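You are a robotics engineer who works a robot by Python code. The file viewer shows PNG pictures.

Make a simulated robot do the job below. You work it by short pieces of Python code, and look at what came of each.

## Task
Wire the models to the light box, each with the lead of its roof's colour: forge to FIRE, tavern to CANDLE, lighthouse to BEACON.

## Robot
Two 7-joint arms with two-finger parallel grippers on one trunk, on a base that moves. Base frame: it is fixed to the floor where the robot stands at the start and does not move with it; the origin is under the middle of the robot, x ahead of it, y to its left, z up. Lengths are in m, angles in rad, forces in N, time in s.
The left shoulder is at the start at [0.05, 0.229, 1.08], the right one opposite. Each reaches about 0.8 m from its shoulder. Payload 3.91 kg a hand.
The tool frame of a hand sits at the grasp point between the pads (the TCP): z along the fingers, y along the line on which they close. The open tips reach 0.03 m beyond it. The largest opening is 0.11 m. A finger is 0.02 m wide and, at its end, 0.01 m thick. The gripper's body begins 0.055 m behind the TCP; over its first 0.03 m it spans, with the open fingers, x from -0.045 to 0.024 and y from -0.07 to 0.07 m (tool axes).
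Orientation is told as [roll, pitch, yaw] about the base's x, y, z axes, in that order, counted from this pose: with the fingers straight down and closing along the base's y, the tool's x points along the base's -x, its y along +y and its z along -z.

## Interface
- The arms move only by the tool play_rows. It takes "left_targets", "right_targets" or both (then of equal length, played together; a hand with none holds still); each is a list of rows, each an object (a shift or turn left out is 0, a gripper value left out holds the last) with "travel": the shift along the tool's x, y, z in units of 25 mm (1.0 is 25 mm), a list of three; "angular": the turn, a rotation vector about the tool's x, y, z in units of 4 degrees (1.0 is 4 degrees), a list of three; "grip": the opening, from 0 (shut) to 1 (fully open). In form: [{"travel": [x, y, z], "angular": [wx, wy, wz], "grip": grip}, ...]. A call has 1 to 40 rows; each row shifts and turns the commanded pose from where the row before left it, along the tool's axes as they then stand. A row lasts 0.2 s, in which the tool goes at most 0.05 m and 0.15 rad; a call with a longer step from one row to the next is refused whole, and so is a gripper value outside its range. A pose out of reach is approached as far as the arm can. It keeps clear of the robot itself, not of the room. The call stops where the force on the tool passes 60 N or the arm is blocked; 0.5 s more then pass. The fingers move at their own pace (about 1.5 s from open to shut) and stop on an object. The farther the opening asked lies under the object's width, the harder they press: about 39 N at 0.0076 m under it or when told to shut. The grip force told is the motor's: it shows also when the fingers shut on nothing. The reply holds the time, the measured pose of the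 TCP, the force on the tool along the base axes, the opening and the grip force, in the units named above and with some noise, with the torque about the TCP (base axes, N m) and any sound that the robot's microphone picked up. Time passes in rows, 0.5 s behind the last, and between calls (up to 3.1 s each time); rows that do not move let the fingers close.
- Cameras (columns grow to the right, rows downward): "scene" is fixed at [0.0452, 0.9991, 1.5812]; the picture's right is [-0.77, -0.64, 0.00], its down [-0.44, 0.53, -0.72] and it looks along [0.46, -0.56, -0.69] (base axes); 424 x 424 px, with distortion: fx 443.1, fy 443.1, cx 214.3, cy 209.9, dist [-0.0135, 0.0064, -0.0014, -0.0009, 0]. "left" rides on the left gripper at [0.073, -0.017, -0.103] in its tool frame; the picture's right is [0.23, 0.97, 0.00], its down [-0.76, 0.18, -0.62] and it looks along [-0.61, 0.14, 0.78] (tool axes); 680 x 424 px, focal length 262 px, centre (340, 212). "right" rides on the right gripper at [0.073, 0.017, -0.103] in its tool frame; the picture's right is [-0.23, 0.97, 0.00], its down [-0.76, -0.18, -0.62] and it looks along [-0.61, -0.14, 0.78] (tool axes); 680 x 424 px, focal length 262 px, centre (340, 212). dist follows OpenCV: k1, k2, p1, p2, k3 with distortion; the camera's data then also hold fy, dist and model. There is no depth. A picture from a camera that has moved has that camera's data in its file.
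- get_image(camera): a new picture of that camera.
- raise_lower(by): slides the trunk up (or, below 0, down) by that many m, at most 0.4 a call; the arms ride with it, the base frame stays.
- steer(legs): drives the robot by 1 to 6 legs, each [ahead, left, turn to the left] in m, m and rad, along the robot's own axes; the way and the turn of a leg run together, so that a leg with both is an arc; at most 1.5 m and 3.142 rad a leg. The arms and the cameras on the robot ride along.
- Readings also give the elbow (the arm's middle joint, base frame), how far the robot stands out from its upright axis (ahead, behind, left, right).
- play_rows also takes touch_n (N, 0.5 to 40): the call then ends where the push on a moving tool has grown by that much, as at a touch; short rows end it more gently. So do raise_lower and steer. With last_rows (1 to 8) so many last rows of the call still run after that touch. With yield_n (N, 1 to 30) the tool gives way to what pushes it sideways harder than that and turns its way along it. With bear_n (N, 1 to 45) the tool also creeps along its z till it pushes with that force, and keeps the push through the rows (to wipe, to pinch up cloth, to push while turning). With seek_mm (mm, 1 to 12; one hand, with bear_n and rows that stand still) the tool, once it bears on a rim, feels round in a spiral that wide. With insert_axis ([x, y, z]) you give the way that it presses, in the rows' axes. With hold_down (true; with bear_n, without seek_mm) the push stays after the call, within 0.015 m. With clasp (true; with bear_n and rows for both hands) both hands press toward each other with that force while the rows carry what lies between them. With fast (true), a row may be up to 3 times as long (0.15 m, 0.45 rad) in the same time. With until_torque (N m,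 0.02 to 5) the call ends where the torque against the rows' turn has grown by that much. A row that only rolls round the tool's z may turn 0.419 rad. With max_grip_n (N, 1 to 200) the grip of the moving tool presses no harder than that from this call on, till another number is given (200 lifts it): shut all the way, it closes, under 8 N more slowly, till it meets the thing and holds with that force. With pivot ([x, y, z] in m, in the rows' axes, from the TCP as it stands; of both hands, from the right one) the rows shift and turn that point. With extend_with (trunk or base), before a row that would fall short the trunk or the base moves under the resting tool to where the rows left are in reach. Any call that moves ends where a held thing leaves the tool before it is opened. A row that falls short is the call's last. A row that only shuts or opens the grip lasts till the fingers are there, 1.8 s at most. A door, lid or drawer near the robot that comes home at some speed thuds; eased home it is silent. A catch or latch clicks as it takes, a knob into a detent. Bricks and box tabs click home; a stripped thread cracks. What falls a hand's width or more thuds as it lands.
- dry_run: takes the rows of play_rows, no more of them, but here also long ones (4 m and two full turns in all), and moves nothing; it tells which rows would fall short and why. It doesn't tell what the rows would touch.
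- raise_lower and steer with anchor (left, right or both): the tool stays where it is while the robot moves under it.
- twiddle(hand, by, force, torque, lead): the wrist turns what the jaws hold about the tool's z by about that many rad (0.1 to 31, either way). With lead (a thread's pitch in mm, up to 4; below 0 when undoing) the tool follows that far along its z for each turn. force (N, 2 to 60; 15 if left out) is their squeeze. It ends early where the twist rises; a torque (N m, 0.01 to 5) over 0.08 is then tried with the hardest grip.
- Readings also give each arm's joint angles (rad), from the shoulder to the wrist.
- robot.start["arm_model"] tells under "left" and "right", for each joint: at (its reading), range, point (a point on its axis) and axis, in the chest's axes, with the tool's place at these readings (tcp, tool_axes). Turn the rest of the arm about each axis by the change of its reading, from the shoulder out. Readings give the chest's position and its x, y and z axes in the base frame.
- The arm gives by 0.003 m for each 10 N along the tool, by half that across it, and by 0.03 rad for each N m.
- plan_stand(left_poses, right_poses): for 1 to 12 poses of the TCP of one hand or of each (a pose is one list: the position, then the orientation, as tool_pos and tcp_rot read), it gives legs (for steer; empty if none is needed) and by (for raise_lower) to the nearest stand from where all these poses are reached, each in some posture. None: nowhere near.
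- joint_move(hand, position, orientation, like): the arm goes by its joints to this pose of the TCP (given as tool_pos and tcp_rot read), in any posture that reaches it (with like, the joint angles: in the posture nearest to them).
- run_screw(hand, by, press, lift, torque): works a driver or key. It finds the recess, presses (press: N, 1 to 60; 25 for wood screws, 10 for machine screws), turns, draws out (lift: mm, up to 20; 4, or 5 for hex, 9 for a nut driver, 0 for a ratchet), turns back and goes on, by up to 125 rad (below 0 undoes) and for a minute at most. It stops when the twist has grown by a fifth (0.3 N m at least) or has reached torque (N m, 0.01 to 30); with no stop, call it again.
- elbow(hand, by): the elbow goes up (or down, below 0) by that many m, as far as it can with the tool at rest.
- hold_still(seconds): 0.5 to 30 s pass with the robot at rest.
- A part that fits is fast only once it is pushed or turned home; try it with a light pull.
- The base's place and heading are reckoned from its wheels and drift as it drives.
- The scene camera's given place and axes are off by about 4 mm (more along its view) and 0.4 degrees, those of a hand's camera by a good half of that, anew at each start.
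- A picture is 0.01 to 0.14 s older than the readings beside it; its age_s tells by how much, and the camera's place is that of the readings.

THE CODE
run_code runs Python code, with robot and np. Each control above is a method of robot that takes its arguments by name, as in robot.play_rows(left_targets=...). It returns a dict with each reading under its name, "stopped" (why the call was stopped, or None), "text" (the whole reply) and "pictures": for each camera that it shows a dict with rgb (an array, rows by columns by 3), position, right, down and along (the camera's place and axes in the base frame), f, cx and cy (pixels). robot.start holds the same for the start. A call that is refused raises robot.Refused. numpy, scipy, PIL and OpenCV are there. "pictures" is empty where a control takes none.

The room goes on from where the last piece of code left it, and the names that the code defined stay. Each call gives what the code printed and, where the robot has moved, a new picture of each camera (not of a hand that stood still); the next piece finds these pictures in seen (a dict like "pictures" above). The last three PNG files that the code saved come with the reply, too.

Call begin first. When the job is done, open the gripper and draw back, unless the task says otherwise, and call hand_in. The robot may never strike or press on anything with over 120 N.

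Request:
begin()

```text
The code runs in /workdir/runs/start0.
clock: 0.0
left_tool_pos: [0.3106, 0.4612, 1.1696]
left_tcp_rot: [-0.001, 0.003, 0.0]
left_wrist_force: [0.5, -0.5, -0.2]
left_ft_torque: [-0.02, 0.01, 0.03]
left_finger_gap: 0.1096
left_grasp_force: 0.2
left_joint angles: [0.182, 2.049, 0.302, 1.635, 2.122, -1.984, 0.213]
left_elbow: [0.0424, 0.501, 1.2313]
right_tool_pos: [0.351, 0.0362, 1.0665]
right_tcp_rot: [0.0, -0.002, -0.002]
right_wrist_force: [-0.4, 1.0, 0.0]
right_ft_torque: [0.01, 0.04, -0.01]
right_finger_gap: 0.1097
right_grasp_force: 0.0
right_joint angles: [1.73, 0.096, -1.168, 1.679, -1.353, 1.963, -1.484]
right_elbow: [0.356, -0.2396, 1.1375]
trunk travel left (down, up): [-0.3, 0.203]
robot x, y, heading: [0.0012, -0.0007, 0.001]
stands out: [0.414, 0.295, 0.567, 0.297]
chest position: [-0.0007, -0.0006, 1.0802]
chest axes: [[1.0, 0.0, 0.0], [0.0, 1.0, 0.0], [0.0, 0.0, 1.0]]
at 0 s; pictures: scene, right, left
```

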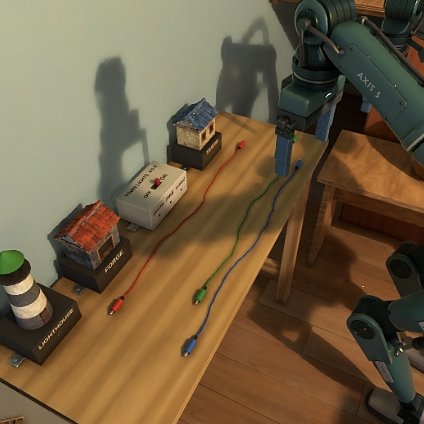

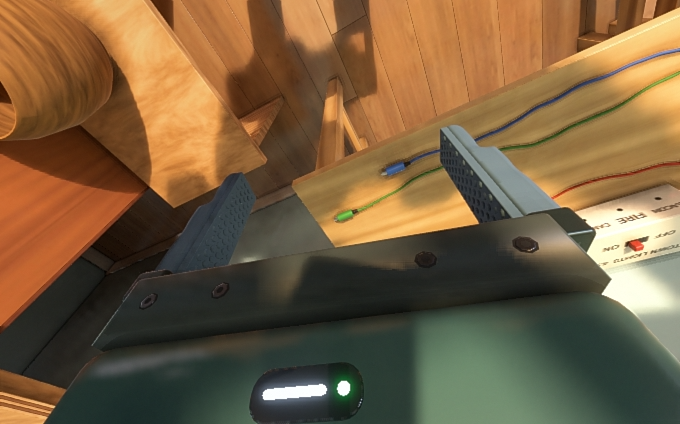

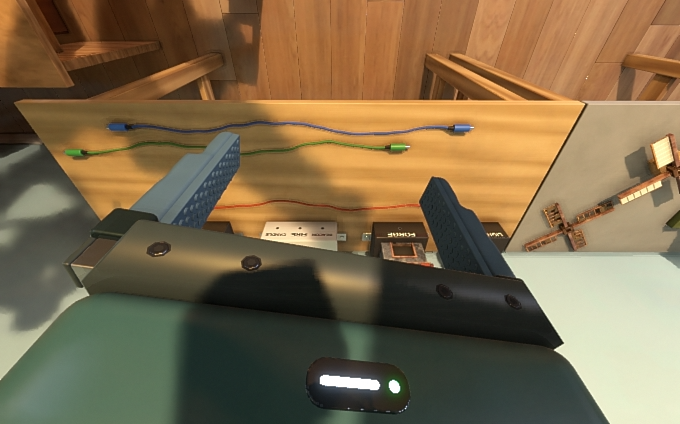

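```python
import numpy as np, cv2
from PIL import Image
print(robot.start.keys())
for k,p in robot.start['pictures'].items():
    print(k,{a:(b if a!='rgb' else b.shape) for a,b in p.items()})
print(robot.start['arm_model'])
def save(img,name,scale=2,box=None):
    if isinstance(img,dict): img=img['rgb']
    im=Image.fromarray(np.asarray(img).astype(np.uint8))
    if box: im=im.crop(box)
    im=im.resize((int(im.width*scale),int(im.height*scale)),Image.LANCZOS)
    im.save(name)
P0=robot.start['pictures']
save(P0['scene'],'s.png',3)
save(P0['left'],'l.png',2.5,(0,60,680,300))
save(P0['right'],'r.png',2.5,(260,0,680,300))
```

```text
dict_keys(['stopped', 'text', 'clock', 'left_tool_pos', 'left_tcp_rot', 'left_wrist_force', 'left_ft_torque', 'left_finger_gap', 'left_grasp_force', 'left_joint angles', 'left_elbow', 'right_tool_pos', 'right_tcp_rot', 'right_wrist_force', 'right_ft_torque', 'right_finger_gap', 'right_grasp_force', 'right_joint angles', 'right_elbow', 'trunk travel left (down, up)', 'robot x, y, heading', 'stands out', 'chest position', 'chest axes', 'pictures', 'arm_model'])
scene {'position': array([0.0452, 0.9991, 1.5812]), 'right': array([-0.7702, -0.6378,  0.    ]), 'down': array([-0.4404,  0.5319, -0.7233]), 'along': array([ 0.4613, -0.5571, -0.6906]), 'f': 443.1, 'cx': 214.3, 'cy': 209.9, 'fy': 443.1, 'dist': array([-0.0135,  0.0064, -0.0014, -0.0009,  0.    ]), 'model': 'radial', 'age_s': 0.054, 'rgb': (424, 424, 3)}
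right {'position': array([0.2775, 0.0519, 1.1685]), 'right': array([0.2272, 0.9738, 0.0018]), 'down': array([ 0.7616, -0.1789,  0.6229]), 'along': array([ 0.6069, -0.1402, -0.7823]), 'f': 261.6, 'cx': 340.0, 'cy': 212.0, 'age_s': 0.046, 'rgb': (424, 680, 3)}
left {'position': array([0.2384, 0.4441, 1.2722]), 'right': array([-2.280e-01,  9.737e-01, -3.000e-04]), 'down': array([0.7616, 0.1785, 0.623 ]), 'along': array([ 0.6067,  0.1418, -0.7822]), 'f': 261.6, 'cx': 340.0, 'cy': 212.0, 'age_s': 0.043, 'rgb': (424, 680, 3)}
{'left': {'at': [0.18186, 2.04919, 0.30194, 1.6352, 2.12232, -1.98496, 0.21328], 'range': [[-1.15192, 2.96706], [-0.40143, 2.56563], [-2.56563, 2.56563], [0.03491, 2.51327], [-2.86234, 2.86234], [-2.00713, 2.00713], [-3.00197, 3.00197]], 'point': [[0.05, 0.1646, 0.0], [0.05, 0.229, 0.0], [0.0423, 0.3116, 0.0421], [0.042, 0.5015, 0.149], [0.1274, 0.5004, 0.1972], [0.3099, 0.4609, 0.2793], [0.3099, 0.4609, 0.2243]], 'axis': [[0.0, -1.0, 0.0], [0.9835, 0.0, 0.1809], [0.0833, -0.8877, -0.4528], [0.4458, 0.4395, -0.7798], [-0.8947, 0.1938, -0.4023], [-0.2117, -0.9773, 0.0001], [0.0001, 0.0001, 1.0]], 'slides': [False, False, False, False, False, False, False], 'tcp': [0.3099, 0.4608, 0.0893], 'tool_axes': [[-1.0, 0.0001, 0.0001], [0.0001, 1.0, -0.0001], [-0.0001, -0.0001, -1.0]]}, 'right': {'at': [1.73014, 0.09582, -1.16728, 1.67883, -1.35246, 1.96315, -1.48266], 'range': [[-1.15192, 2.96706], [-0.40143, 2.56563], [-2.56563, 2.56563], [0.03491, 2.51327], [-2.86234, 2.86234], [-2.00713, 2.00713], [-3.00197, 3.00197]], 'point': [[0.05, -0.1646, 0.0], [0.05, -0.229, 0.0], [0.1414, -0.2379, 0.0147], [0.3552, -0.2404, 0.057], [0.3669, -0.1519, 0.0977], [0.3503, 0.0358, 0.1757], [0.3503, 0.0358, 0.1207]], 'axis': [[0.0, -1.0, 0.0], [0.1587, 0.0, -0.9873], [0.9828, -0.0957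, 0.158], [-0.1831, -0.3908, 0.9021], [-0.0815, 0.9205, 0.3822], [-0.9961, -0.0882, -0.0002], [0.0002, -0.0001, -1.0]], 'slides': [False, False, False, False, False, False, False], 'tcp': [0.3503, 0.0358, -0.0143], 'tool_axes': [[-1.0, -0.0002, -0.0002], [-0.0002, 1.0, -0.0001], [0.0002, -0.0001, -1.0]]}}
at 0 s; pictures: s.png, l.png, r.png
```

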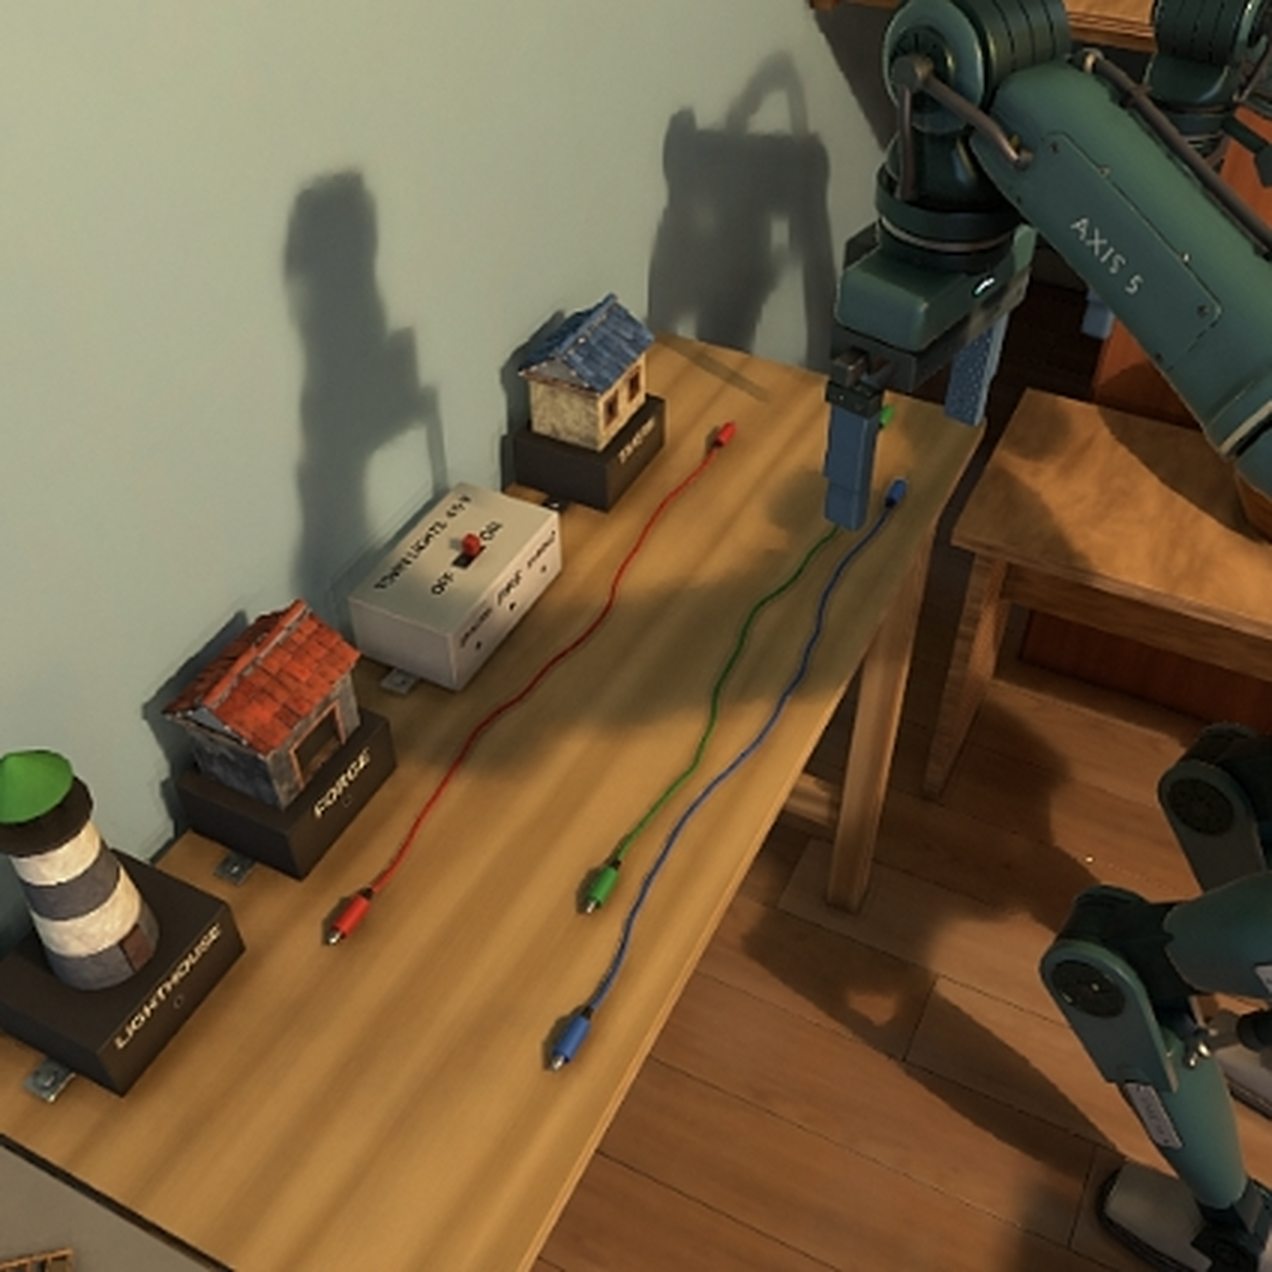

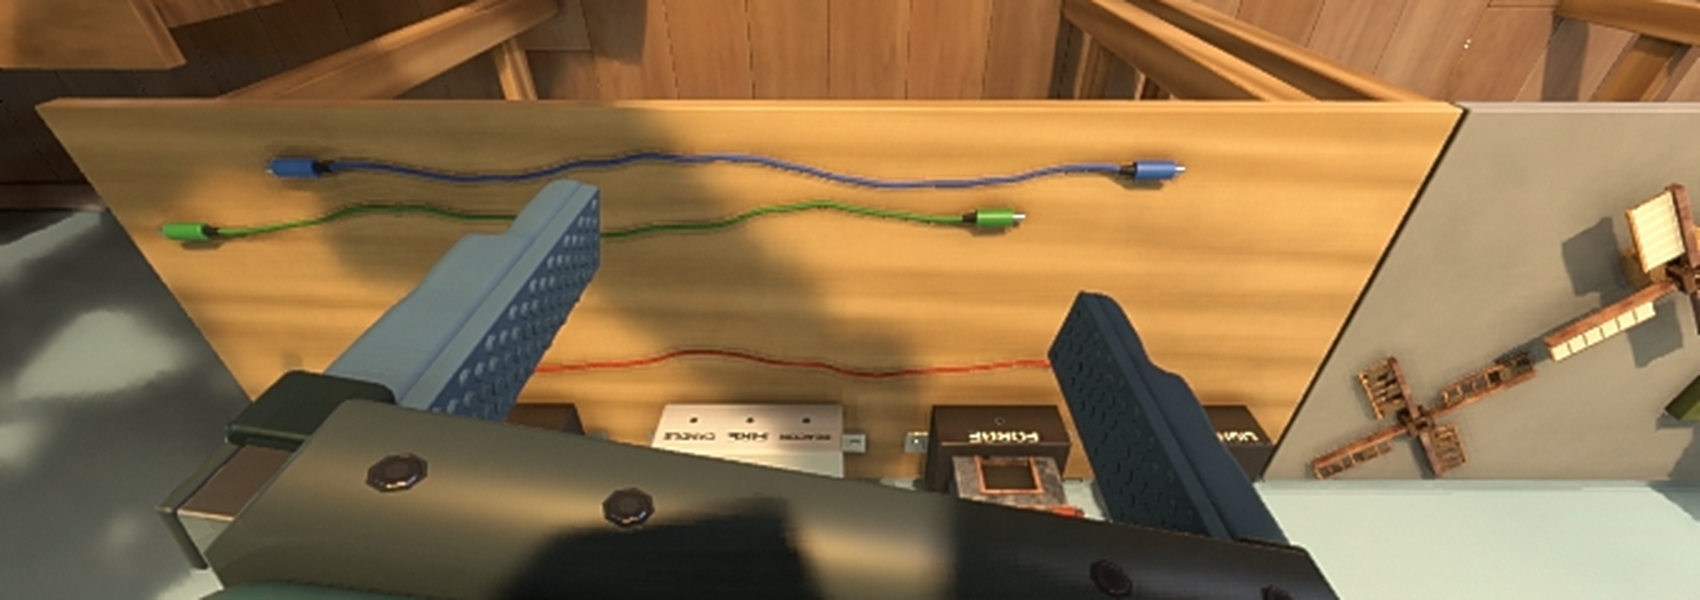

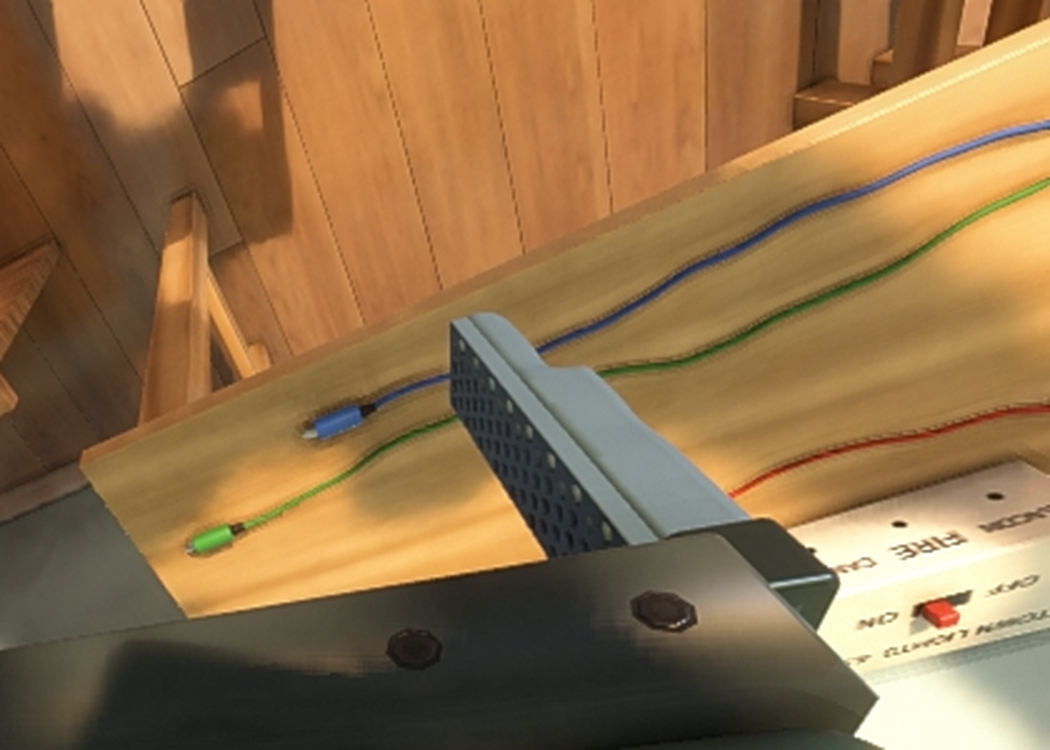

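```python
from scipy.spatial.transform import Rotation as Rot
def ray(c,u,v):
    fy=c.get('fy',c['f'])
    if 'dist' in c:
        K=np.array([[c['f'],0,c['cx']],[0,fy,c['cy']],[0,0,1]])
        x,y=cv2.undistortPoints(np.array([[[u,v]]],float),K,np.array(c['dist'],float))[0,0]
    else:
        x=(u-c['cx'])/c['f']; y=(v-c['cy'])/fy
    d=x*np.array(c['right'])+y*np.array(c['down'])+np.array(c['along'])
    return np.array(c['position']),d/np.linalg.norm(d)
def proj(c,p):
    d=np.array(p)-np.array(c['position'])
    x,y,z=d@c['right'],d@c['down'],d@c['along']
    x/=z;y/=z
    if 'dist' in c:
        k1,k2,p1,p2,k3=c['dist']; r2=x*x+y*y; s=1+k1*r2+k2*r2*r2+k3*r2**3
        x,y=x*s+2*p1*x*y+p2*(r2+2*x*x), y*s+p1*(r2+2*y*y)+2*p2*x*y
    return np.array([c['cx']+c['f']*x,c['cy']+c.get('fy',c['f'])*y])
def tri(obs):
    A=np.zeros((3,3));b=np.zeros(3)
    for c,u,v in obs:
        o,d=ray(c,u,v);M=np.eye(3)-np.outer(d,d);A+=M;b+=M@o
    p=np.linalg.solve(A,b)
    return p,[np.round(proj(c,p)-[u,v],1) for c,u,v in obs]
def onz(c,u,v,z):
    o,d=ray(c,u,v);return o+d*(z-o[2])/d[2]
np.set_printoptions(precision=4,suppress=True,linewidth=160)
S,L,R=P0['scene'],P0['left'],P0['right']
s=lambda u,v:(S,u/3-.33,v/3-.33)
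l=lambda u,v:(L,u/2.5-.3,v/2.5+60-.3)
r=lambda u,v:(R,u/2.5+260-.3,v/2.5-.3)
for n,o in {'blueL':[s(572,1038),l(1155,170)],'greenL':[s(601,885),l(995,218)],'blueR':[s(897,492),l(292,167),r(338,421)],'greenR':[l(185,232),r(212,540)],
 'beacon':[s(478,645),l(806,421),r(995,495)],'fire':[s(512,606),l(750,420),r(900,524)],'candle':[s(544,569),l(694,420)],'forge':[s(346,801),l(999,421)],
 'corner':[s(984,425),l(38,106),r(82,463)]}.items():
    print(n,*tri(o))
```

```text
blueL [0.3569 0.6959 0.8107] [array([-0.5, -0.4]), array([ 0.2, -0.7])]
greenL [0.4175 0.5967 0.8137] [array([-0.1, -0.1]), array([ 0. , -0.2])]
blueR [0.4925 0.0911 0.8144] [array([-0.7,  1.5]), array([-3.8, -2.1]), array([1.3, 2.4])]
greenR [ 0.5753 -0.0083  0.8013] [array([ 0.3, -1. ]), array([0.1, 1.1])]
beacon [0.6348 0.4943 0.8298] [array([0.7, 1.6]), array([-0.3, -0.6]), array([1. , 3.1])]
fire [0.6457 0.444  0.8303] [array([0.4, 1.6]), array([-0.7, -0.3]), array([1.1, 2.5])]
candle [0.6531 0.3966 0.8381] [array([0.4, 0.7]), array([-0.3,  0.8])]
forge [0.5988 0.6671 0.8285] [array([0.3, 0.4]), array([-0.1,  0.5])]
corner [ 0.4926 -0.0774  0.8007] [array([-0.9,  1. ]), array([-4.3, -2.6]), array([1. , 1.9])]
at 0 s; pictures: none, as the robot has not moved
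```

```python
a=onz(*l(45,106),0.803);b=onz(*l(1460,111),0.803);print(a,b,np.arctan2(-(b-a)[0],(b-a)[1]))
def brief(r,h=None):
    print('stopped:',r['stopped'],'clock',r.get('clock'))
    for s_ in ([h] if h else ['left','right']):
        print(s_,'pos',r[s_+'_tool_pos'],'rot',r[s_+'_tcp_rot'],'F',r[s_+'_wrist_force'],'T',r[s_+'_ft_torque'],'gap',r[s_+'_finger_gap'],'gf',r[s_+'_grasp_force'])
        print('   q',r[s_+'_joint angles'],'elbow',r[s_+'_elbow'])
rr=robot.steer(legs=[[0.01,0.30,0.0],[0,0,0.23]])
print(rr['text'])
```

```text
[ 0.4936 -0.0652  0.803 ] [0.2746 0.8843 0.803 ] 0.22670638078164113
clock: 4.2
left_tool_pos: [0.2108, 0.8225, 1.1696]
left_tcp_rot: [0.001, 0.001, 0.226]
left_wrist_force: [0.5, -0.1, 0.4]
left_ft_torque: [-0.03, -0.05, 0.0]
left_finger_gap: 0.1096
left_grasp_force: 0.1
left_joint angles: [0.182, 2.049, 0.302, 1.635, 2.122, -1.984, 0.213]
left_elbow: [-0.0621, 0.8032, 1.23]
right_tool_pos: [0.3449, 0.4177, 1.0655]
right_tcp_rot: [0.0, -0.001, 0.227]
right_wrist_force: [-0.1, 0.5, -0.5]
right_ft_torque: [-0.03, 0.03, 0.01]
right_finger_gap: 0.1097
right_grasp_force: 0.0
right_joint angles: [1.731, 0.096, -1.168, 1.679, -1.353, 1.963, -1.484]
right_elbow: [0.4114, 0.1483, 1.1385]
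trunk travel left (down, up): [-0.3, 0.203]
robot x, y, heading: [0.0076, 0.3034, 0.227]
stands out: [0.414, 0.295, 0.567, 0.297]
chest position: [0.0115, 0.3033, 1.0805]
chest axes: [[0.9743, 0.2253, -0.0001], [-0.2253, 0.9743, 0.0001], [0.0001, -0.0001, 1.0]]
at 4 s; pictures: scene, right, left
```

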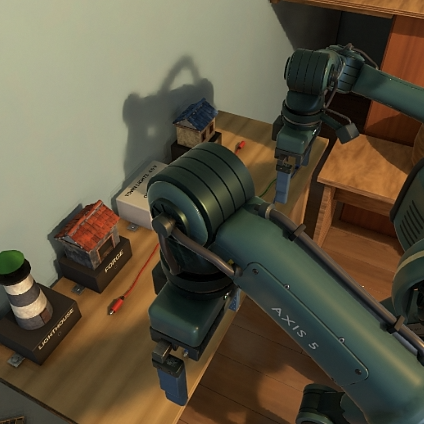

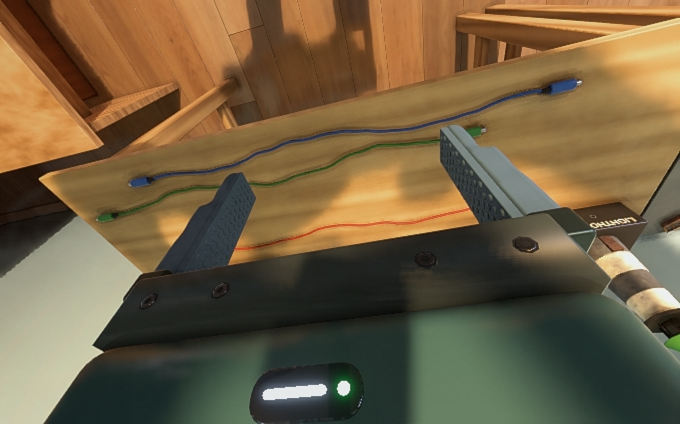

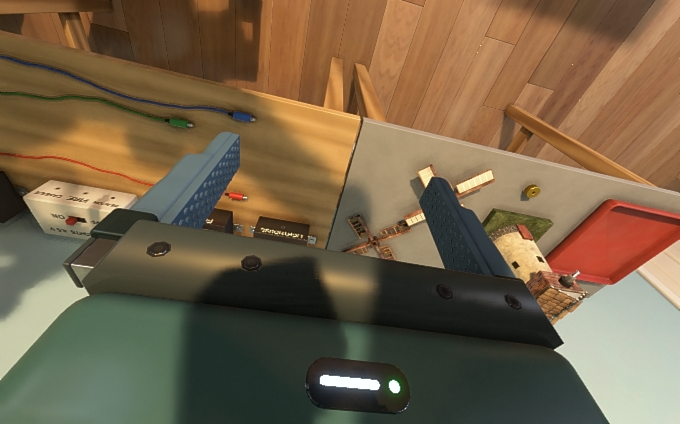

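```python
H=0.227
RT=Rot.from_euler('z',H).as_matrix()
def B(u,w,z): return RT@np.array([u,w,z],float)
def U(p): return RT.T@np.array(p,float)
R0=np.diag([-1.,1,-1])
def rpy2R(r): return Rot.from_euler('xyz',r).as_matrix()@R0
def R2rpy(R): return Rot.from_matrix(R@R0).as_euler('xyz')
def ori(yaw_deg,tilt_deg,roll_deg=0): return rpy2R([np.radians(roll_deg),-np.radians(tilt_deg),H+np.radians(yaw_deg)])
last=rr
def pose(h): return np.array(last[h+'_tool_pos']),rpy2R(last[h+'_tcp_rot'])
def mkrows(p,Rm,way,step=0.025,astep=0.1,n=None):
    rows=[]
    for (p1,R1) in way:
        rv=Rot.from_matrix(Rm.T@R1).as_rotvec()
        k=n or max(1,int(np.ceil(max(np.linalg.norm(p1-p)/step,np.linalg.norm(rv)/astep))))
        d=(p1-p)/k
        for i in range(k):
            rows.append({'travel':list(map(float,Rm.T@d/0.025)),'angular':list(map(float,np.degrees(rv/k)/4))})
            Rm=Rm@Rot.from_rotvec(rv/k).as_matrix()
        p=p1
    return rows
def st(h=None):
    r=last
    print('stopped:',r['stopped'],'clock',r.get('clock'))
    for s_ in ([h] if h else ['left','right']):
        e=np.degrees(r[s_+'_tcp_rot']);
        print(s_,'uwz',U(r[s_+'_tool_pos']),'yaw %.1f tilt %.1f roll %.1f'%(e[2]-np.degrees(H),-e[1],e[0]),'F',U(r[s_+'_wrist_force']).round(1),'T',U(r[s_+'_ft_torque']).round(2),'gap',r[s_+'_finger_gap'],'gf',r[s_+'_grasp_force'],'q',r[s_+'_joint angles'],'elb',U(r[s_+'_elbow']).round(2))
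def play(h,rows,**kw):
    global last
    for i in range(0,len(rows),40):
        last=robot.play_rows(**{h+'_targets':rows[i:i+40]},**kw)
        extra=[x for x in last['text'].split('\n') if not x.startswith(('left_','right_','clock','trunk t','robot x','stands out','chest '))]
        if extra: print('  >>',' | '.join(extra))
        if last['stopped']: break
    return last
def go(h,way,grip=None,step=0.025,astep=0.1,**kw):
    if isinstance(way,tuple): way=[way]
    rows=mkrows(*pose(h),way,step,astep)
    if grip is not None: rows[0]['grip']=grip
    return play(h,rows,**kw)
def dry(h,way):
    if isinstance(way,tuple): way=[way]
    rows=mkrows(*pose(h),way,0.045,0.14)
    r=robot.dry_run(**{h+'_targets':rows[:40]}); print(h,len(rows),r['text'])
dry('left',(B(0.58,0.55,0.95),ori(0,25)))
dry('right',(B(0.58,0.17,0.95),ori(0,25)))
```

```text
left 8 every row is in reach
right 6 every row is in reach
at 4 s; pictures: scene
```

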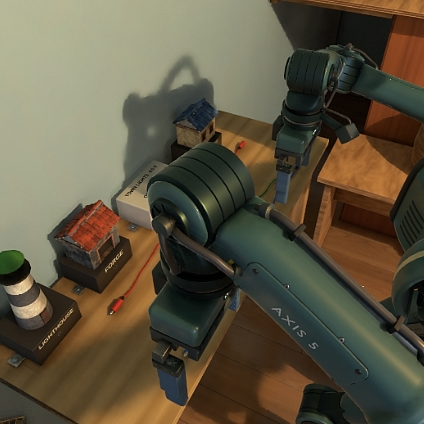

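```python
go('right',(B(0.58,0.13,0.93),ori(0,25)))
go('left',(B(0.58,0.55,0.93),ori(0,25)))
st()
def pic(c):
    r=robot.get_image(camera=c); return r['pictures'][c]
V={}
V['l1']=pic('left');V['r1']=pic('right')
save(V['l1'],'l.png',2.5,(0,0,680,300));save(V['r1'],'r.png',2.5,(0,0,680,300))
```

```text
>> right joints allow a turn about the tool's z of: [5.236, -1.047]
  >> left joints allow a turn about the tool's z of: [4.014, -1.92]
stopped: None clock 10.4
left uwz [0.5812 0.5508 0.9304] yaw 0.2 tilt 25.0 roll -0.1 F [-0.4 -0.1  0.1] T [-0.02 -0.03 -0.02] gap 0.1096 gf 0.0 q [-0.74, 2.393, 0.559, 1.963, 1.588, -0.792, 1.059] elb [0.3  0.72 1.24]
right uwz [0.5779 0.1305 0.9297] yaw 0.1 tilt 24.9 roll 0.2 F [0.5 0.1 0.3] T [ 0.01 -0.    0.  ] gap 0.1097 gf 0.1 q [1.606, 0.78, -1.539, 1.951, -1.929, 1.442, -1.953] elb [ 0.36 -0.14  1.09]
at 10 s; pictures: scene, right, left, l.png, r.png
```

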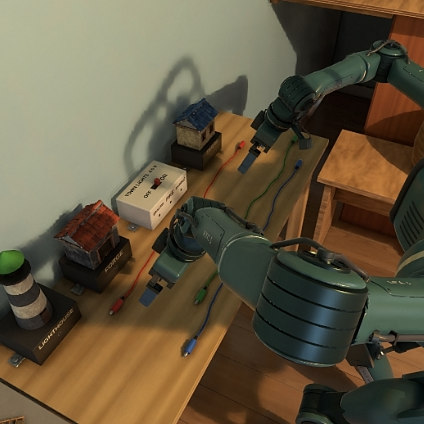

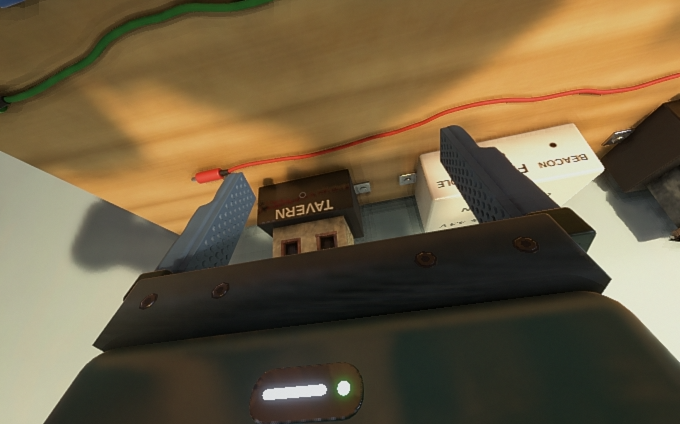

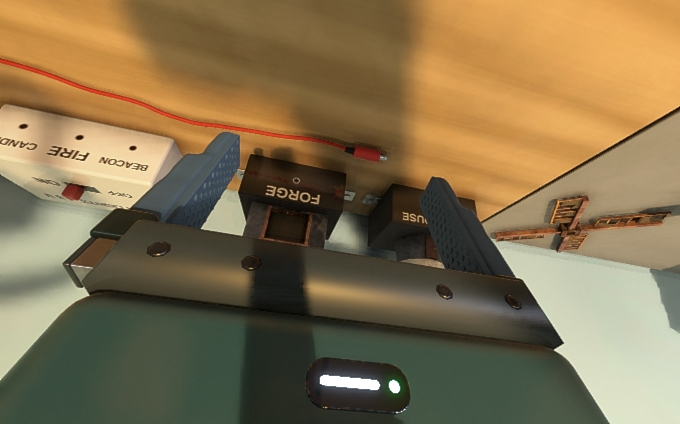

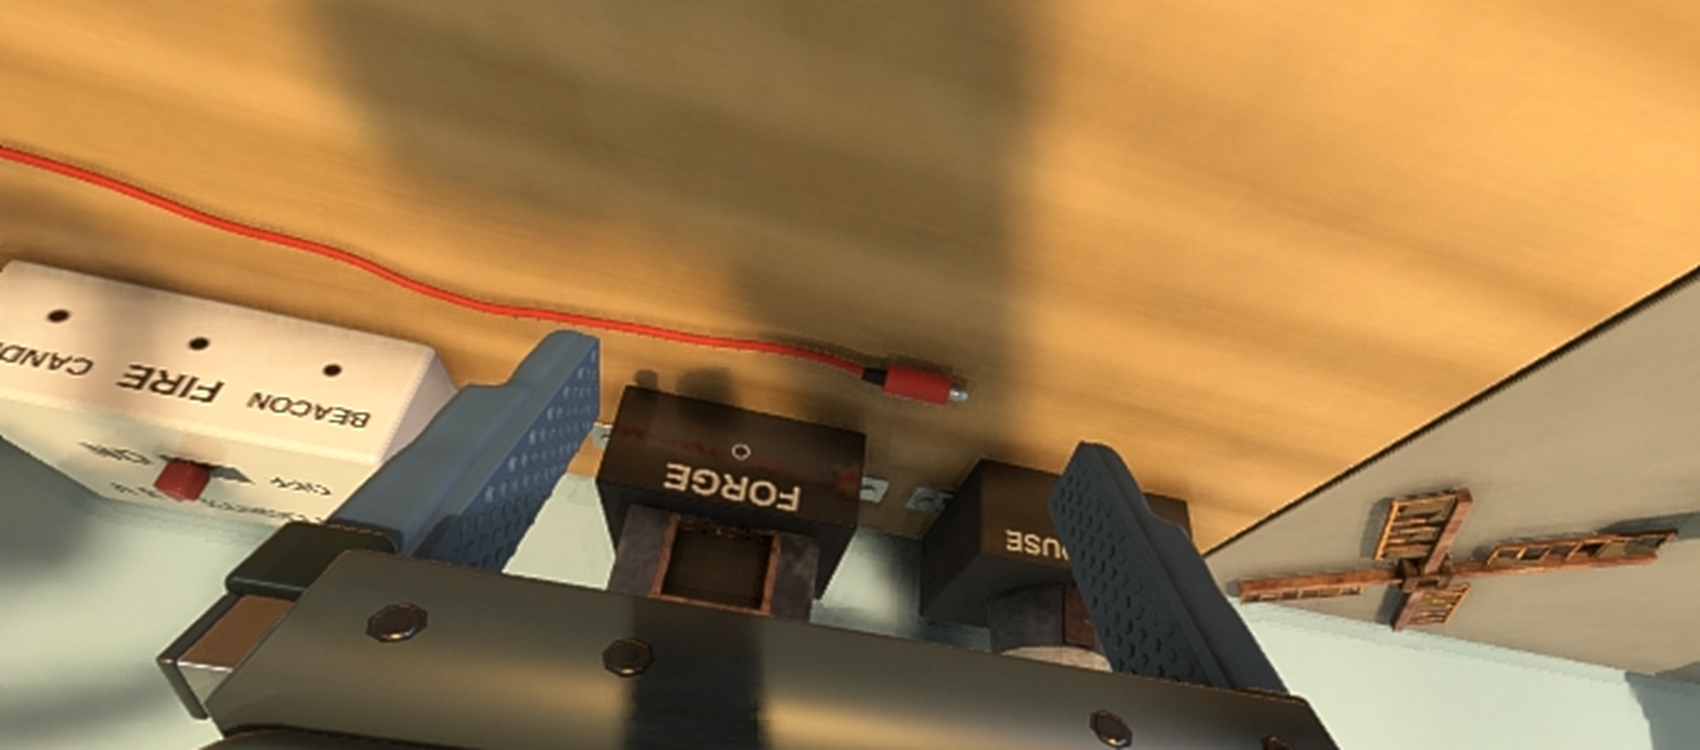

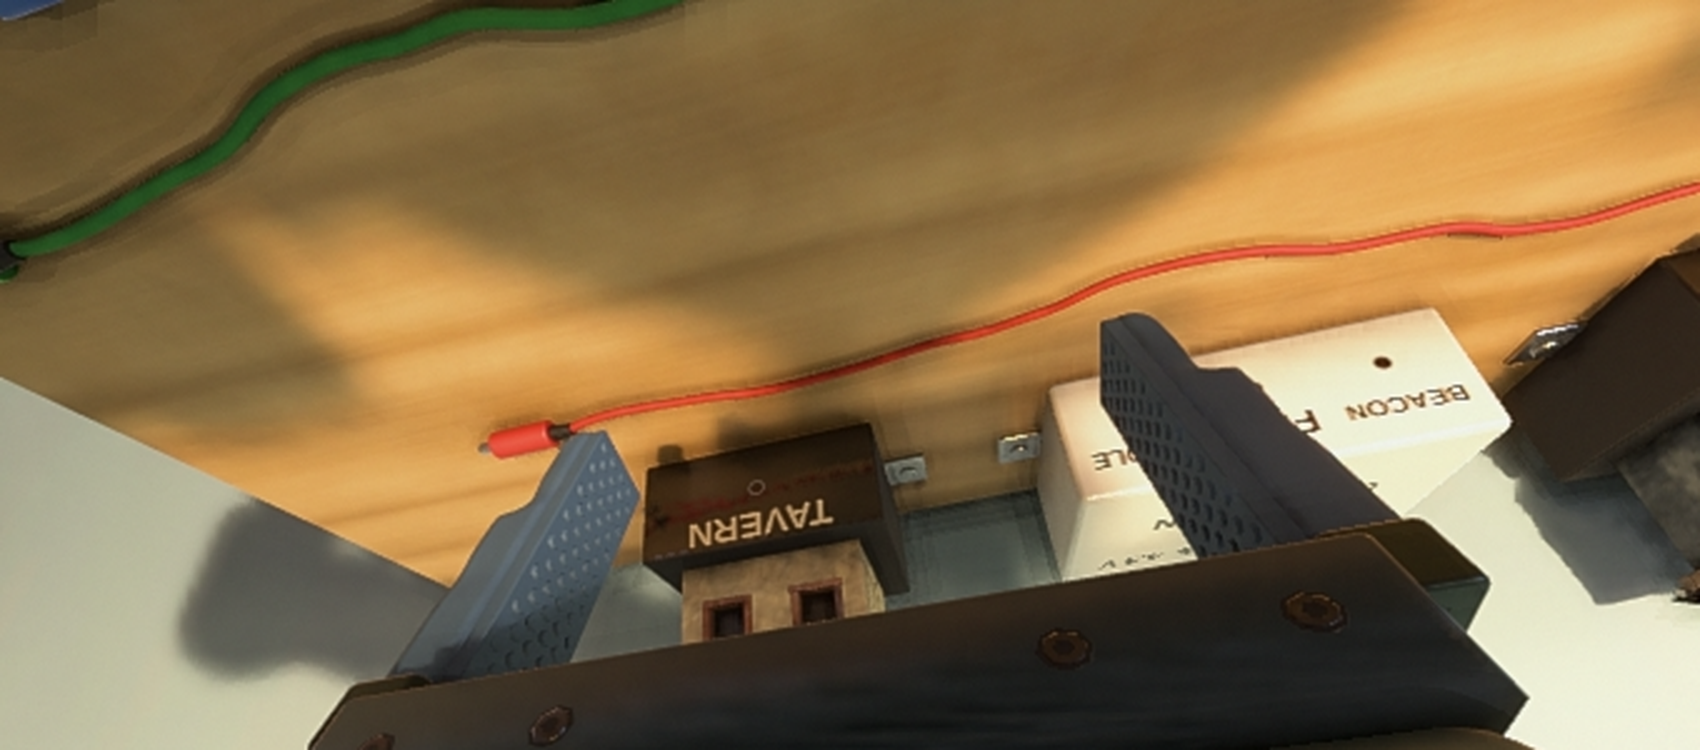

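```python
def snap(h,name):
    global last
    r=robot.get_image(camera=h); c=dict(r['pictures'][h])
    src=r if (h+'_tool_pos') in r else last
    c['tp']=np.array(src[h+'_tool_pos']); c['tR']=rpy2R(src[h+'_tcp_rot']); c['hand']=h
    V[name]=c; return c
V={}
print(robot.get_image(camera='left').keys())
snap('left','l0');snap('right','r0')
for i,(u,w,z,y,t) in enumerate([(0.64,0.68,0.88,0,25),(0.65,0.62,0.88,25,25),(0.66,0.51,0.87,0,25),(0.65,0.57,0.88,-25,25),(0.65,0.42,0.88,-25,25)]):
    go('left',(B(u,w,z),ori(y,t))); snap('left','l%d'%(i+1))
st('left')
def sheet(names,fn,box=(0,0,680,300),scale=1.25,cols=2):
    ims=[Image.fromarray(V[n]['rgb']).crop(box) for n in names]
    w,h=int(ims[0].width*scale),int(ims[0].height*scale)
    out=Image.new('RGB',(w*cols,h*((len(ims)+cols-1)//cols)))
    for i,im in enumerate(ims): out.paste(im.resize((w,h),Image.LANCZOS),((i%cols)*w,(i//cols)*h))
    out.save(fn)
sheet(['l1','l2','l3','l4','l5'],'a.png')
for n in V:
    c=V[n]; print(n,c['tR'].T@(c['position']-c['tp']),c['tR'].T@c['along'],c['tR'].T@c['right'])
```

```text
dict_keys(['stopped', 'text', 'taken', 'pictures'])
  >> left joints allow a turn about the tool's z of: [3.491, -2.793]
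  >> left joints allow a turn about the tool's z of: [4.189, -1.571]
  >> left joints allow a turn about the tool's z of: [4.014, -1.92]
  >> left joints allow a turn about the tool's z of: [3.142, -2.967]
  >> left hand out of reach, approached as far as the arm can: row 5 (row 5: joint 1, 2 at its end (1 is at the shoulder); short by 0.008 m and 0.0 rad) | left joints allow a turn about the tool's z of: [3.491, -2.443]
stopped: None clock 18.2
left uwz [0.649  0.4546 0.8792] yaw -25.0 tilt 25.1 roll 0.1 F [ 0.  -0.3 -0.2] T [-0.01  0.   -0.01] gap 0.1096 gf 0.0 q [-1.161, 2.562, 0.873, 1.625, 1.669, -0.724, 0.562] elb [0.38 0.68 1.18]
l0 [ 0.0739 -0.0173 -0.1025] [-0.6084  0.1425  0.7807] [ 0.228   0.9736 -0.0001]
r0 [ 0.0726  0.0161 -0.1023] [-0.6084 -0.1419  0.7809] [-0.2261  0.9741  0.0008]
l1 [ 0.0726 -0.0161 -0.1032] [-0.6072  0.1426  0.7818] [ 0.228   0.9737 -0.0004]
l2 [ 0.0731 -0.0172 -0.1026] [-0.6076  0.1423  0.7814] [0.2282 0.9735 0.0003]
l3 [ 0.073  -0.0174 -0.1025] [-0.6052  0.1396  0.7838] [ 0.2238  0.9747 -0.0007]
l4 [ 0.0729 -0.0155 -0.1024] [-0.6069  0.1431  0.7818] [ 0.2289  0.9734 -0.0005]
l5 [ 0.073  -0.0171 -0.1024] [-0.6069  0.1391  0.7825] [0.2264 0.974  0.0024]
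at 18 s; pictures: scene, left, a.png
```

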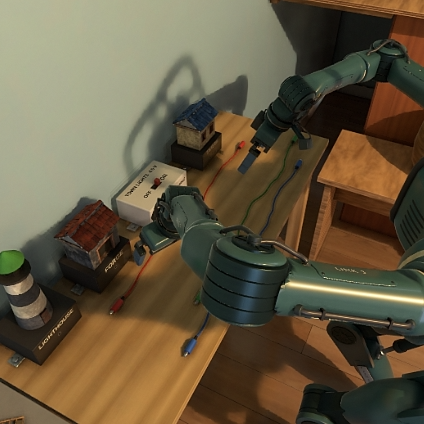

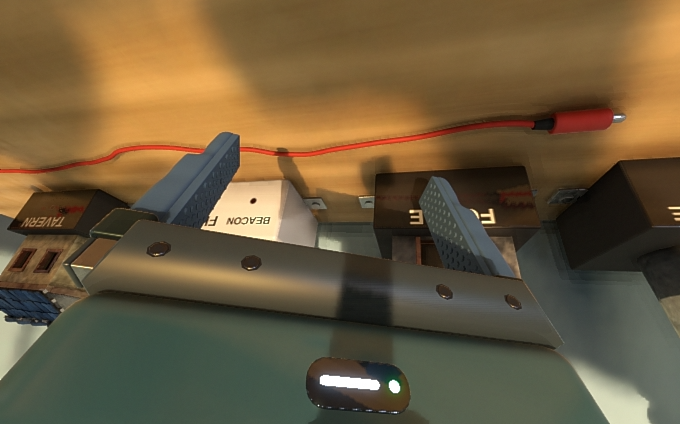

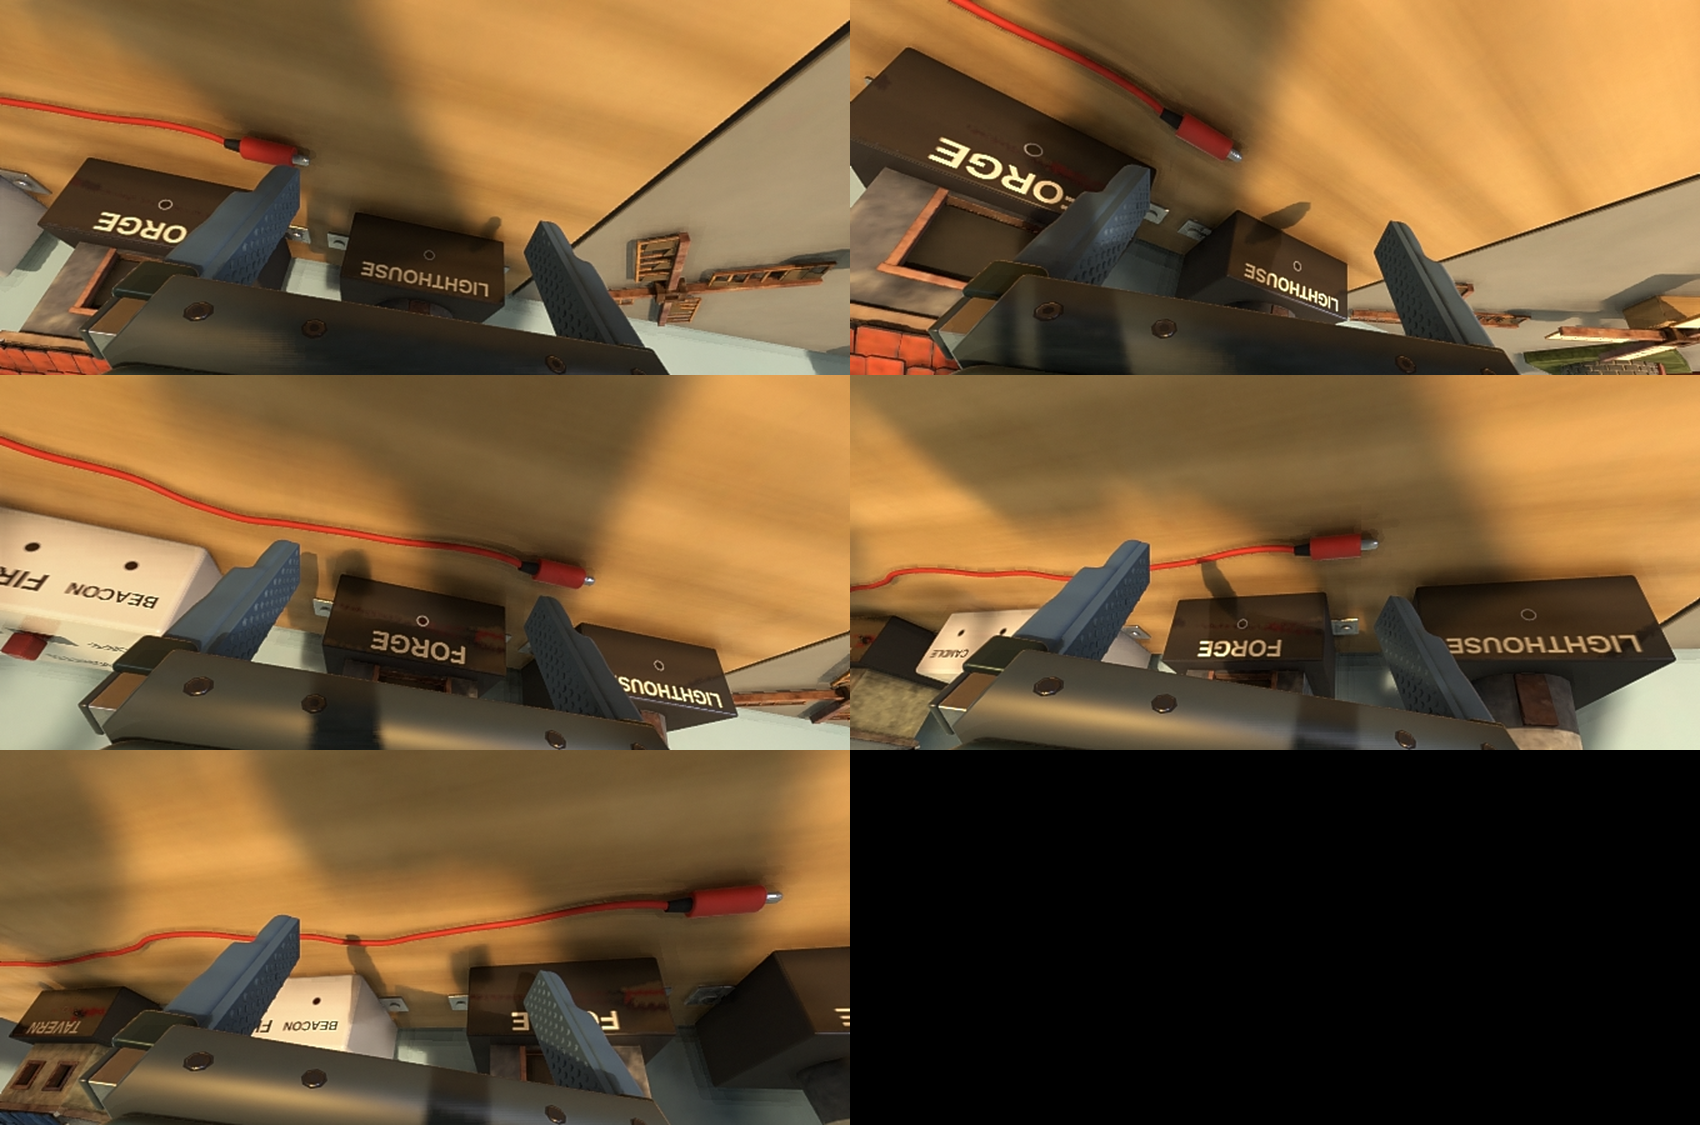

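```python
from scipy.optimize import least_squares
AM=robot.start['arm_model']
def fk(h,q,chest=None):
    m=AM[h]; Rm=np.eye(3); t=np.zeros(3); pts=[]
    for i in range(7):
        a=np.array(m['axis'][i]);a/=np.linalg.norm(a);p=np.array(m['point'][i])
        pts.append(Rm@p+t)
        Ri=Rot.from_rotvec(a*(q[i]-m['at'][i])).as_matrix()
        t=Rm@(p-Ri@p)+t; Rm=Rm@Ri
    C=np.array(last['chest axes']).T; c=np.array(last['chest position']) if chest is None else chest
    return C@(Rm@np.array(m['tcp'])+t)+c, C@Rm@np.array(m['tool_axes']).T, [C@p+c for p in pts]
def ik(h,p,Rm,q0,ez=None):
    lo,hi=np.array(AM[h]['range']).T
    def f(q):
        a,b,pts=fk(h,q)
        r=[(a-p)*100,Rot.from_matrix(b.T@Rm).as_rotvec()*30,0.01*(q-q0)]
        if ez is not None: r.append([(pts[3][2]-ez)*3])
        return np.concatenate(r)
    s_=least_squares(f,np.clip(q0,lo+.02,hi-.02),bounds=(lo+.01,hi-.01))
    a,b,pts=fk(h,s_.x)
    return s_.x,np.linalg.norm(a-p),U(pts[3])
for h in ['left','right']:
    a,b,pts=fk(h,last[h+'_joint angles']);print(a-pose(h)[0],U(pts[3]))
go('left',(B(0.50,0.60,1.00),ori(0,25)));st('left')
for q0 in ([1.6,.78,1.5,1.95,1.9,-1.44,1.9],[1.6,.78,-1.5,1.95,1.9,-1.44,1.9],[1.2,.5,1.0,1.95,1.9,-1.44,1.0]):
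  for ez in (1.0,1.08):
    print(ik('left',B(0.50,0.60,1.00),ori(0,25),np.array(q0),ez))
```

```text
[-0.0004  0.0001  0.0002] [0.3799 0.6798 1.177 ]
[-0.001   0.0002  0.001 ] [ 0.3644 -0.1386  1.09  ]
  >> left joints allow a turn about the tool's z of: [3.84, -2.094]
stopped: None clock 20.6
left uwz [0.4996 0.5958 1.0001] yaw 0.1 tilt 24.8 roll -0.2 F [-0.  -0.2 -0.1] T [ 0.    0.05 -0.01] gap 0.1096 gf 0.0 q [-0.478, 1.958, 0.672, 2.199, 1.604, -1.21, 0.902] elb [0.2  0.81 1.18]
(array([ 0.9085,  1.0708, -0.4306,  2.1928,  1.2529, -1.8957,  0.791 ]), np.float64(7.000305317739548e-08), array([0.263 , 0.7903, 1.    ]))
(array([ 1.4668,  1.2934, -1.1186,  2.1928,  1.4147, -1.5954,  0.8643]), np.float64(1.230321833380327e-07), array([0.2314, 0.8154, 1.0796]))
(array([ 0.9092,  1.0714, -0.4315,  2.1928,  1.2534, -1.895 ,  0.7913]), np.float64(9.827242955825501e-08), array([0.2629, 0.7904, 1.0001]))
(array([ 1.472 ,  1.294 , -1.1244,  2.1928,  1.4155, -1.5938,  0.8645]), np.float64(4.880589776199209e-08), array([0.2312, 0.8155, 1.0801]))
(array([-1.1419,  1.8255,  1.4309,  2.1926,  1.4832, -1.452 ,  0.8817]), np.float64(4.8618882561510975e-05), array([0.2184, 0.8172, 1.1194]))
(array([-1.1419,  1.8257,  1.4309,  2.1925,  1.4832, -1.4521,  0.8817]), np.float64(1.6080478846009656e-05), array([0.2185, 0.8172, 1.1194]))
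at 21 s; pictures: scene, left
```

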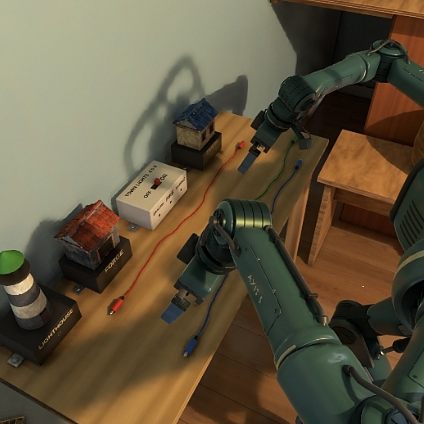

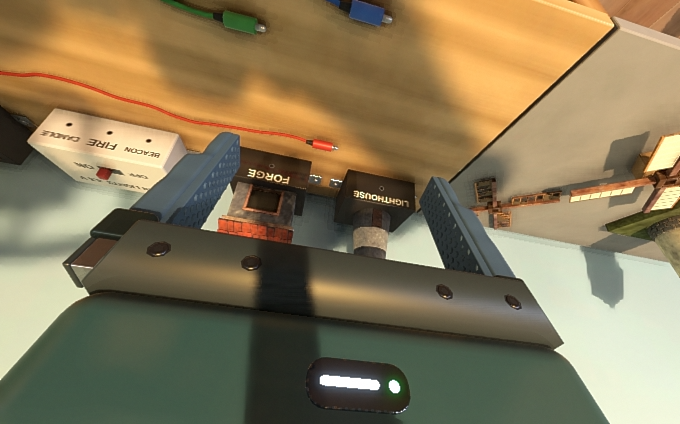

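```python
p=B(0.50,0.60,1.00);Rm=ori(0,25)
last=robot.joint_move(hand='left',position=list(p),orientation=list(R2rpy(Rm)),like=[1.467,1.293,-1.119,2.193,1.415,-1.595,0.864])
print(last['text']);st()
```

```text
clock: 24.8
left_tool_pos: [0.3511, 0.6979, 0.9999]
left_tcp_rot: [0.002, -0.437, 0.226]
left_wrist_force: [-0.2, 0.1, 0.0]
left_ft_torque: [-0.04, 0.03, -0.04]
left_finger_gap: 0.1096
left_grasp_force: 0.0
left_joint angles: [1.339, 1.281, -0.997, 2.204, 1.382, -1.62, 0.862]
left_elbow: [0.0462, 0.8479, 1.0743]
right_tool_pos: [0.5352, 0.2579, 0.9288]
right_tcp_rot: [0.003, -0.437, 0.229]
right_wrist_force: [0.3, 0.3, 0.1]
right_ft_torque: [-0.05, 0.03, 0.02]
right_finger_gap: 0.1097
right_grasp_force: 0.0
right_joint angles: [1.562, 0.778, -1.513, 1.953, -1.96, 1.449, -1.955]
right_elbow: [0.3863, -0.0541, 1.0854]
trunk travel left (down, up): [-0.3, 0.203]
robot x, y, heading: [0.0076, 0.3034, 0.227]
stands out: [0.521, 0.295, 0.589, 0.492]
chest position: [0.0119, 0.3037, 1.087]
chest axes: [[0.9742, 0.2256, 0.0], [-0.2256, 0.9742, 0.0], [0.0, 0.0001, 1.0]]
stopped: None clock 24.8
left uwz [0.4992 0.601  0.9999] yaw -0.1 tilt 25.0 roll 0.1 F [-0.2  0.1  0. ] T [-0.03  0.04 -0.04] gap 0.1096 gf 0.0 q [1.339, 1.281, -0.997, 2.204, 1.382, -1.62, 0.862] elb [0.24 0.82 1.07]
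right uwz [0.5795 0.1308 0.9288] yaw 0.1 tilt 25.0 roll 0.2 F [0.4 0.2 0.1] T [-0.04  0.04  0.02] gap 0.1097 gf 0.0 q [1.562, 0.778, -1.513, 1.953, -1.96, 1.449, -1.955] elb [ 0.36 -0.14  1.09]
at 25 s; pictures: scene, left
```

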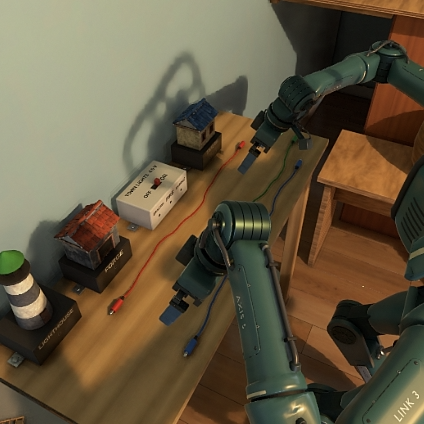

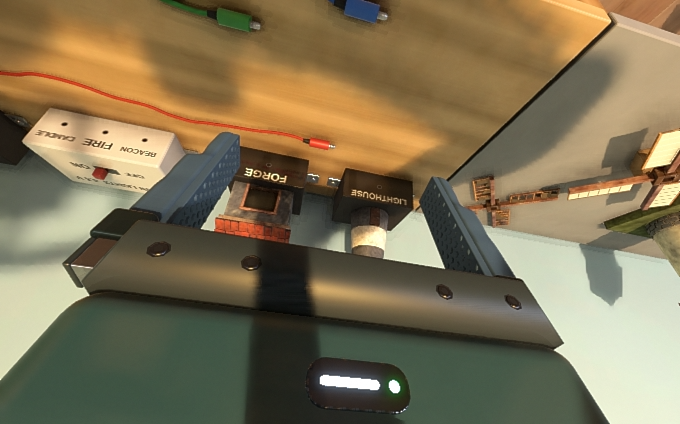

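```python
def play(h,rows,**kw):
    global last
    for i in range(0,len(rows),40):
        last=robot.play_rows(**{h+'_targets':rows[i:i+40]},**kw)
        extra=[x for x in last['text'].split('\n') if not x.startswith(('left_','right_','clock','trunk t','robot x','stands out','chest ')) and 'joints allow' not in x]
        if extra: print('  >>',' | '.join(extra))
        if last['stopped']: break
    return last
snap('left','l6')
for i,(u,w,z,y,t) in enumerate([(0.65,0.06,0.875,0,25),(0.65,0.12,0.88,-25,25),(0.65,0.17,0.88,20,25),(0.66,0.285,0.87,0,25),(0.64,0.32,0.89,-15,15)]):
    go('right',(B(u,w,z),ori(y,t))); snap('right','r%d'%(i+1))
st('right')
go('right',(B(0.55,0.0,0.98),ori(0,20)));snap('right','r6')
for i,(u,w,z,y,t) in enumerate([(0.64,0.36,0.89,0,25),(0.66,0.285,0.87,0,25)]):
    go('left',(B(u,w,z),ori(y,t))); snap('left','l%d'%(i+7))
st()
sheet(['r1','r2','r3','r4','r5','r6','l7','l8'],'a.png')
```

```text
stopped: None clock 32.3
right uwz [0.639  0.3188 0.8913] yaw -14.9 tilt 15.1 roll 0.1 F [0.5 1.  0.3] T [ 0.01 -0.    0.  ] gap 0.1097 gf 0.2 q [1.518, 0.038, -1.503, 1.154, -1.904, 1.559, -1.773] elb [0.44 0.07 1.06]
stopped: None clock 39.7
left uwz [0.6588 0.2834 0.8697] yaw 0.0 tilt 25.2 roll 0.1 F [ 0.5  1.  -1.2] T [-0.02 -0.01 -0.01] gap 0.1096 gf 0.0 q [1.321, 0.129, -1.321, 1.297, 0.88, -1.508, 1.103] elb [0.43 0.54 1.01]
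right uwz [0.5501 0.003  0.9801] yaw 0.0 tilt 20.1 roll 0.0 F [ 0.1 -0.5  0. ] T [0.01 0.02 0.  ] gap 0.1097 gf 0.0 q [1.599, 1.127, -1.342, 1.977, -1.723, 1.566, -2.306] elb [ 0.28 -0.2   1.09]
at 40 s; pictures: scene, right, left, a.png
```

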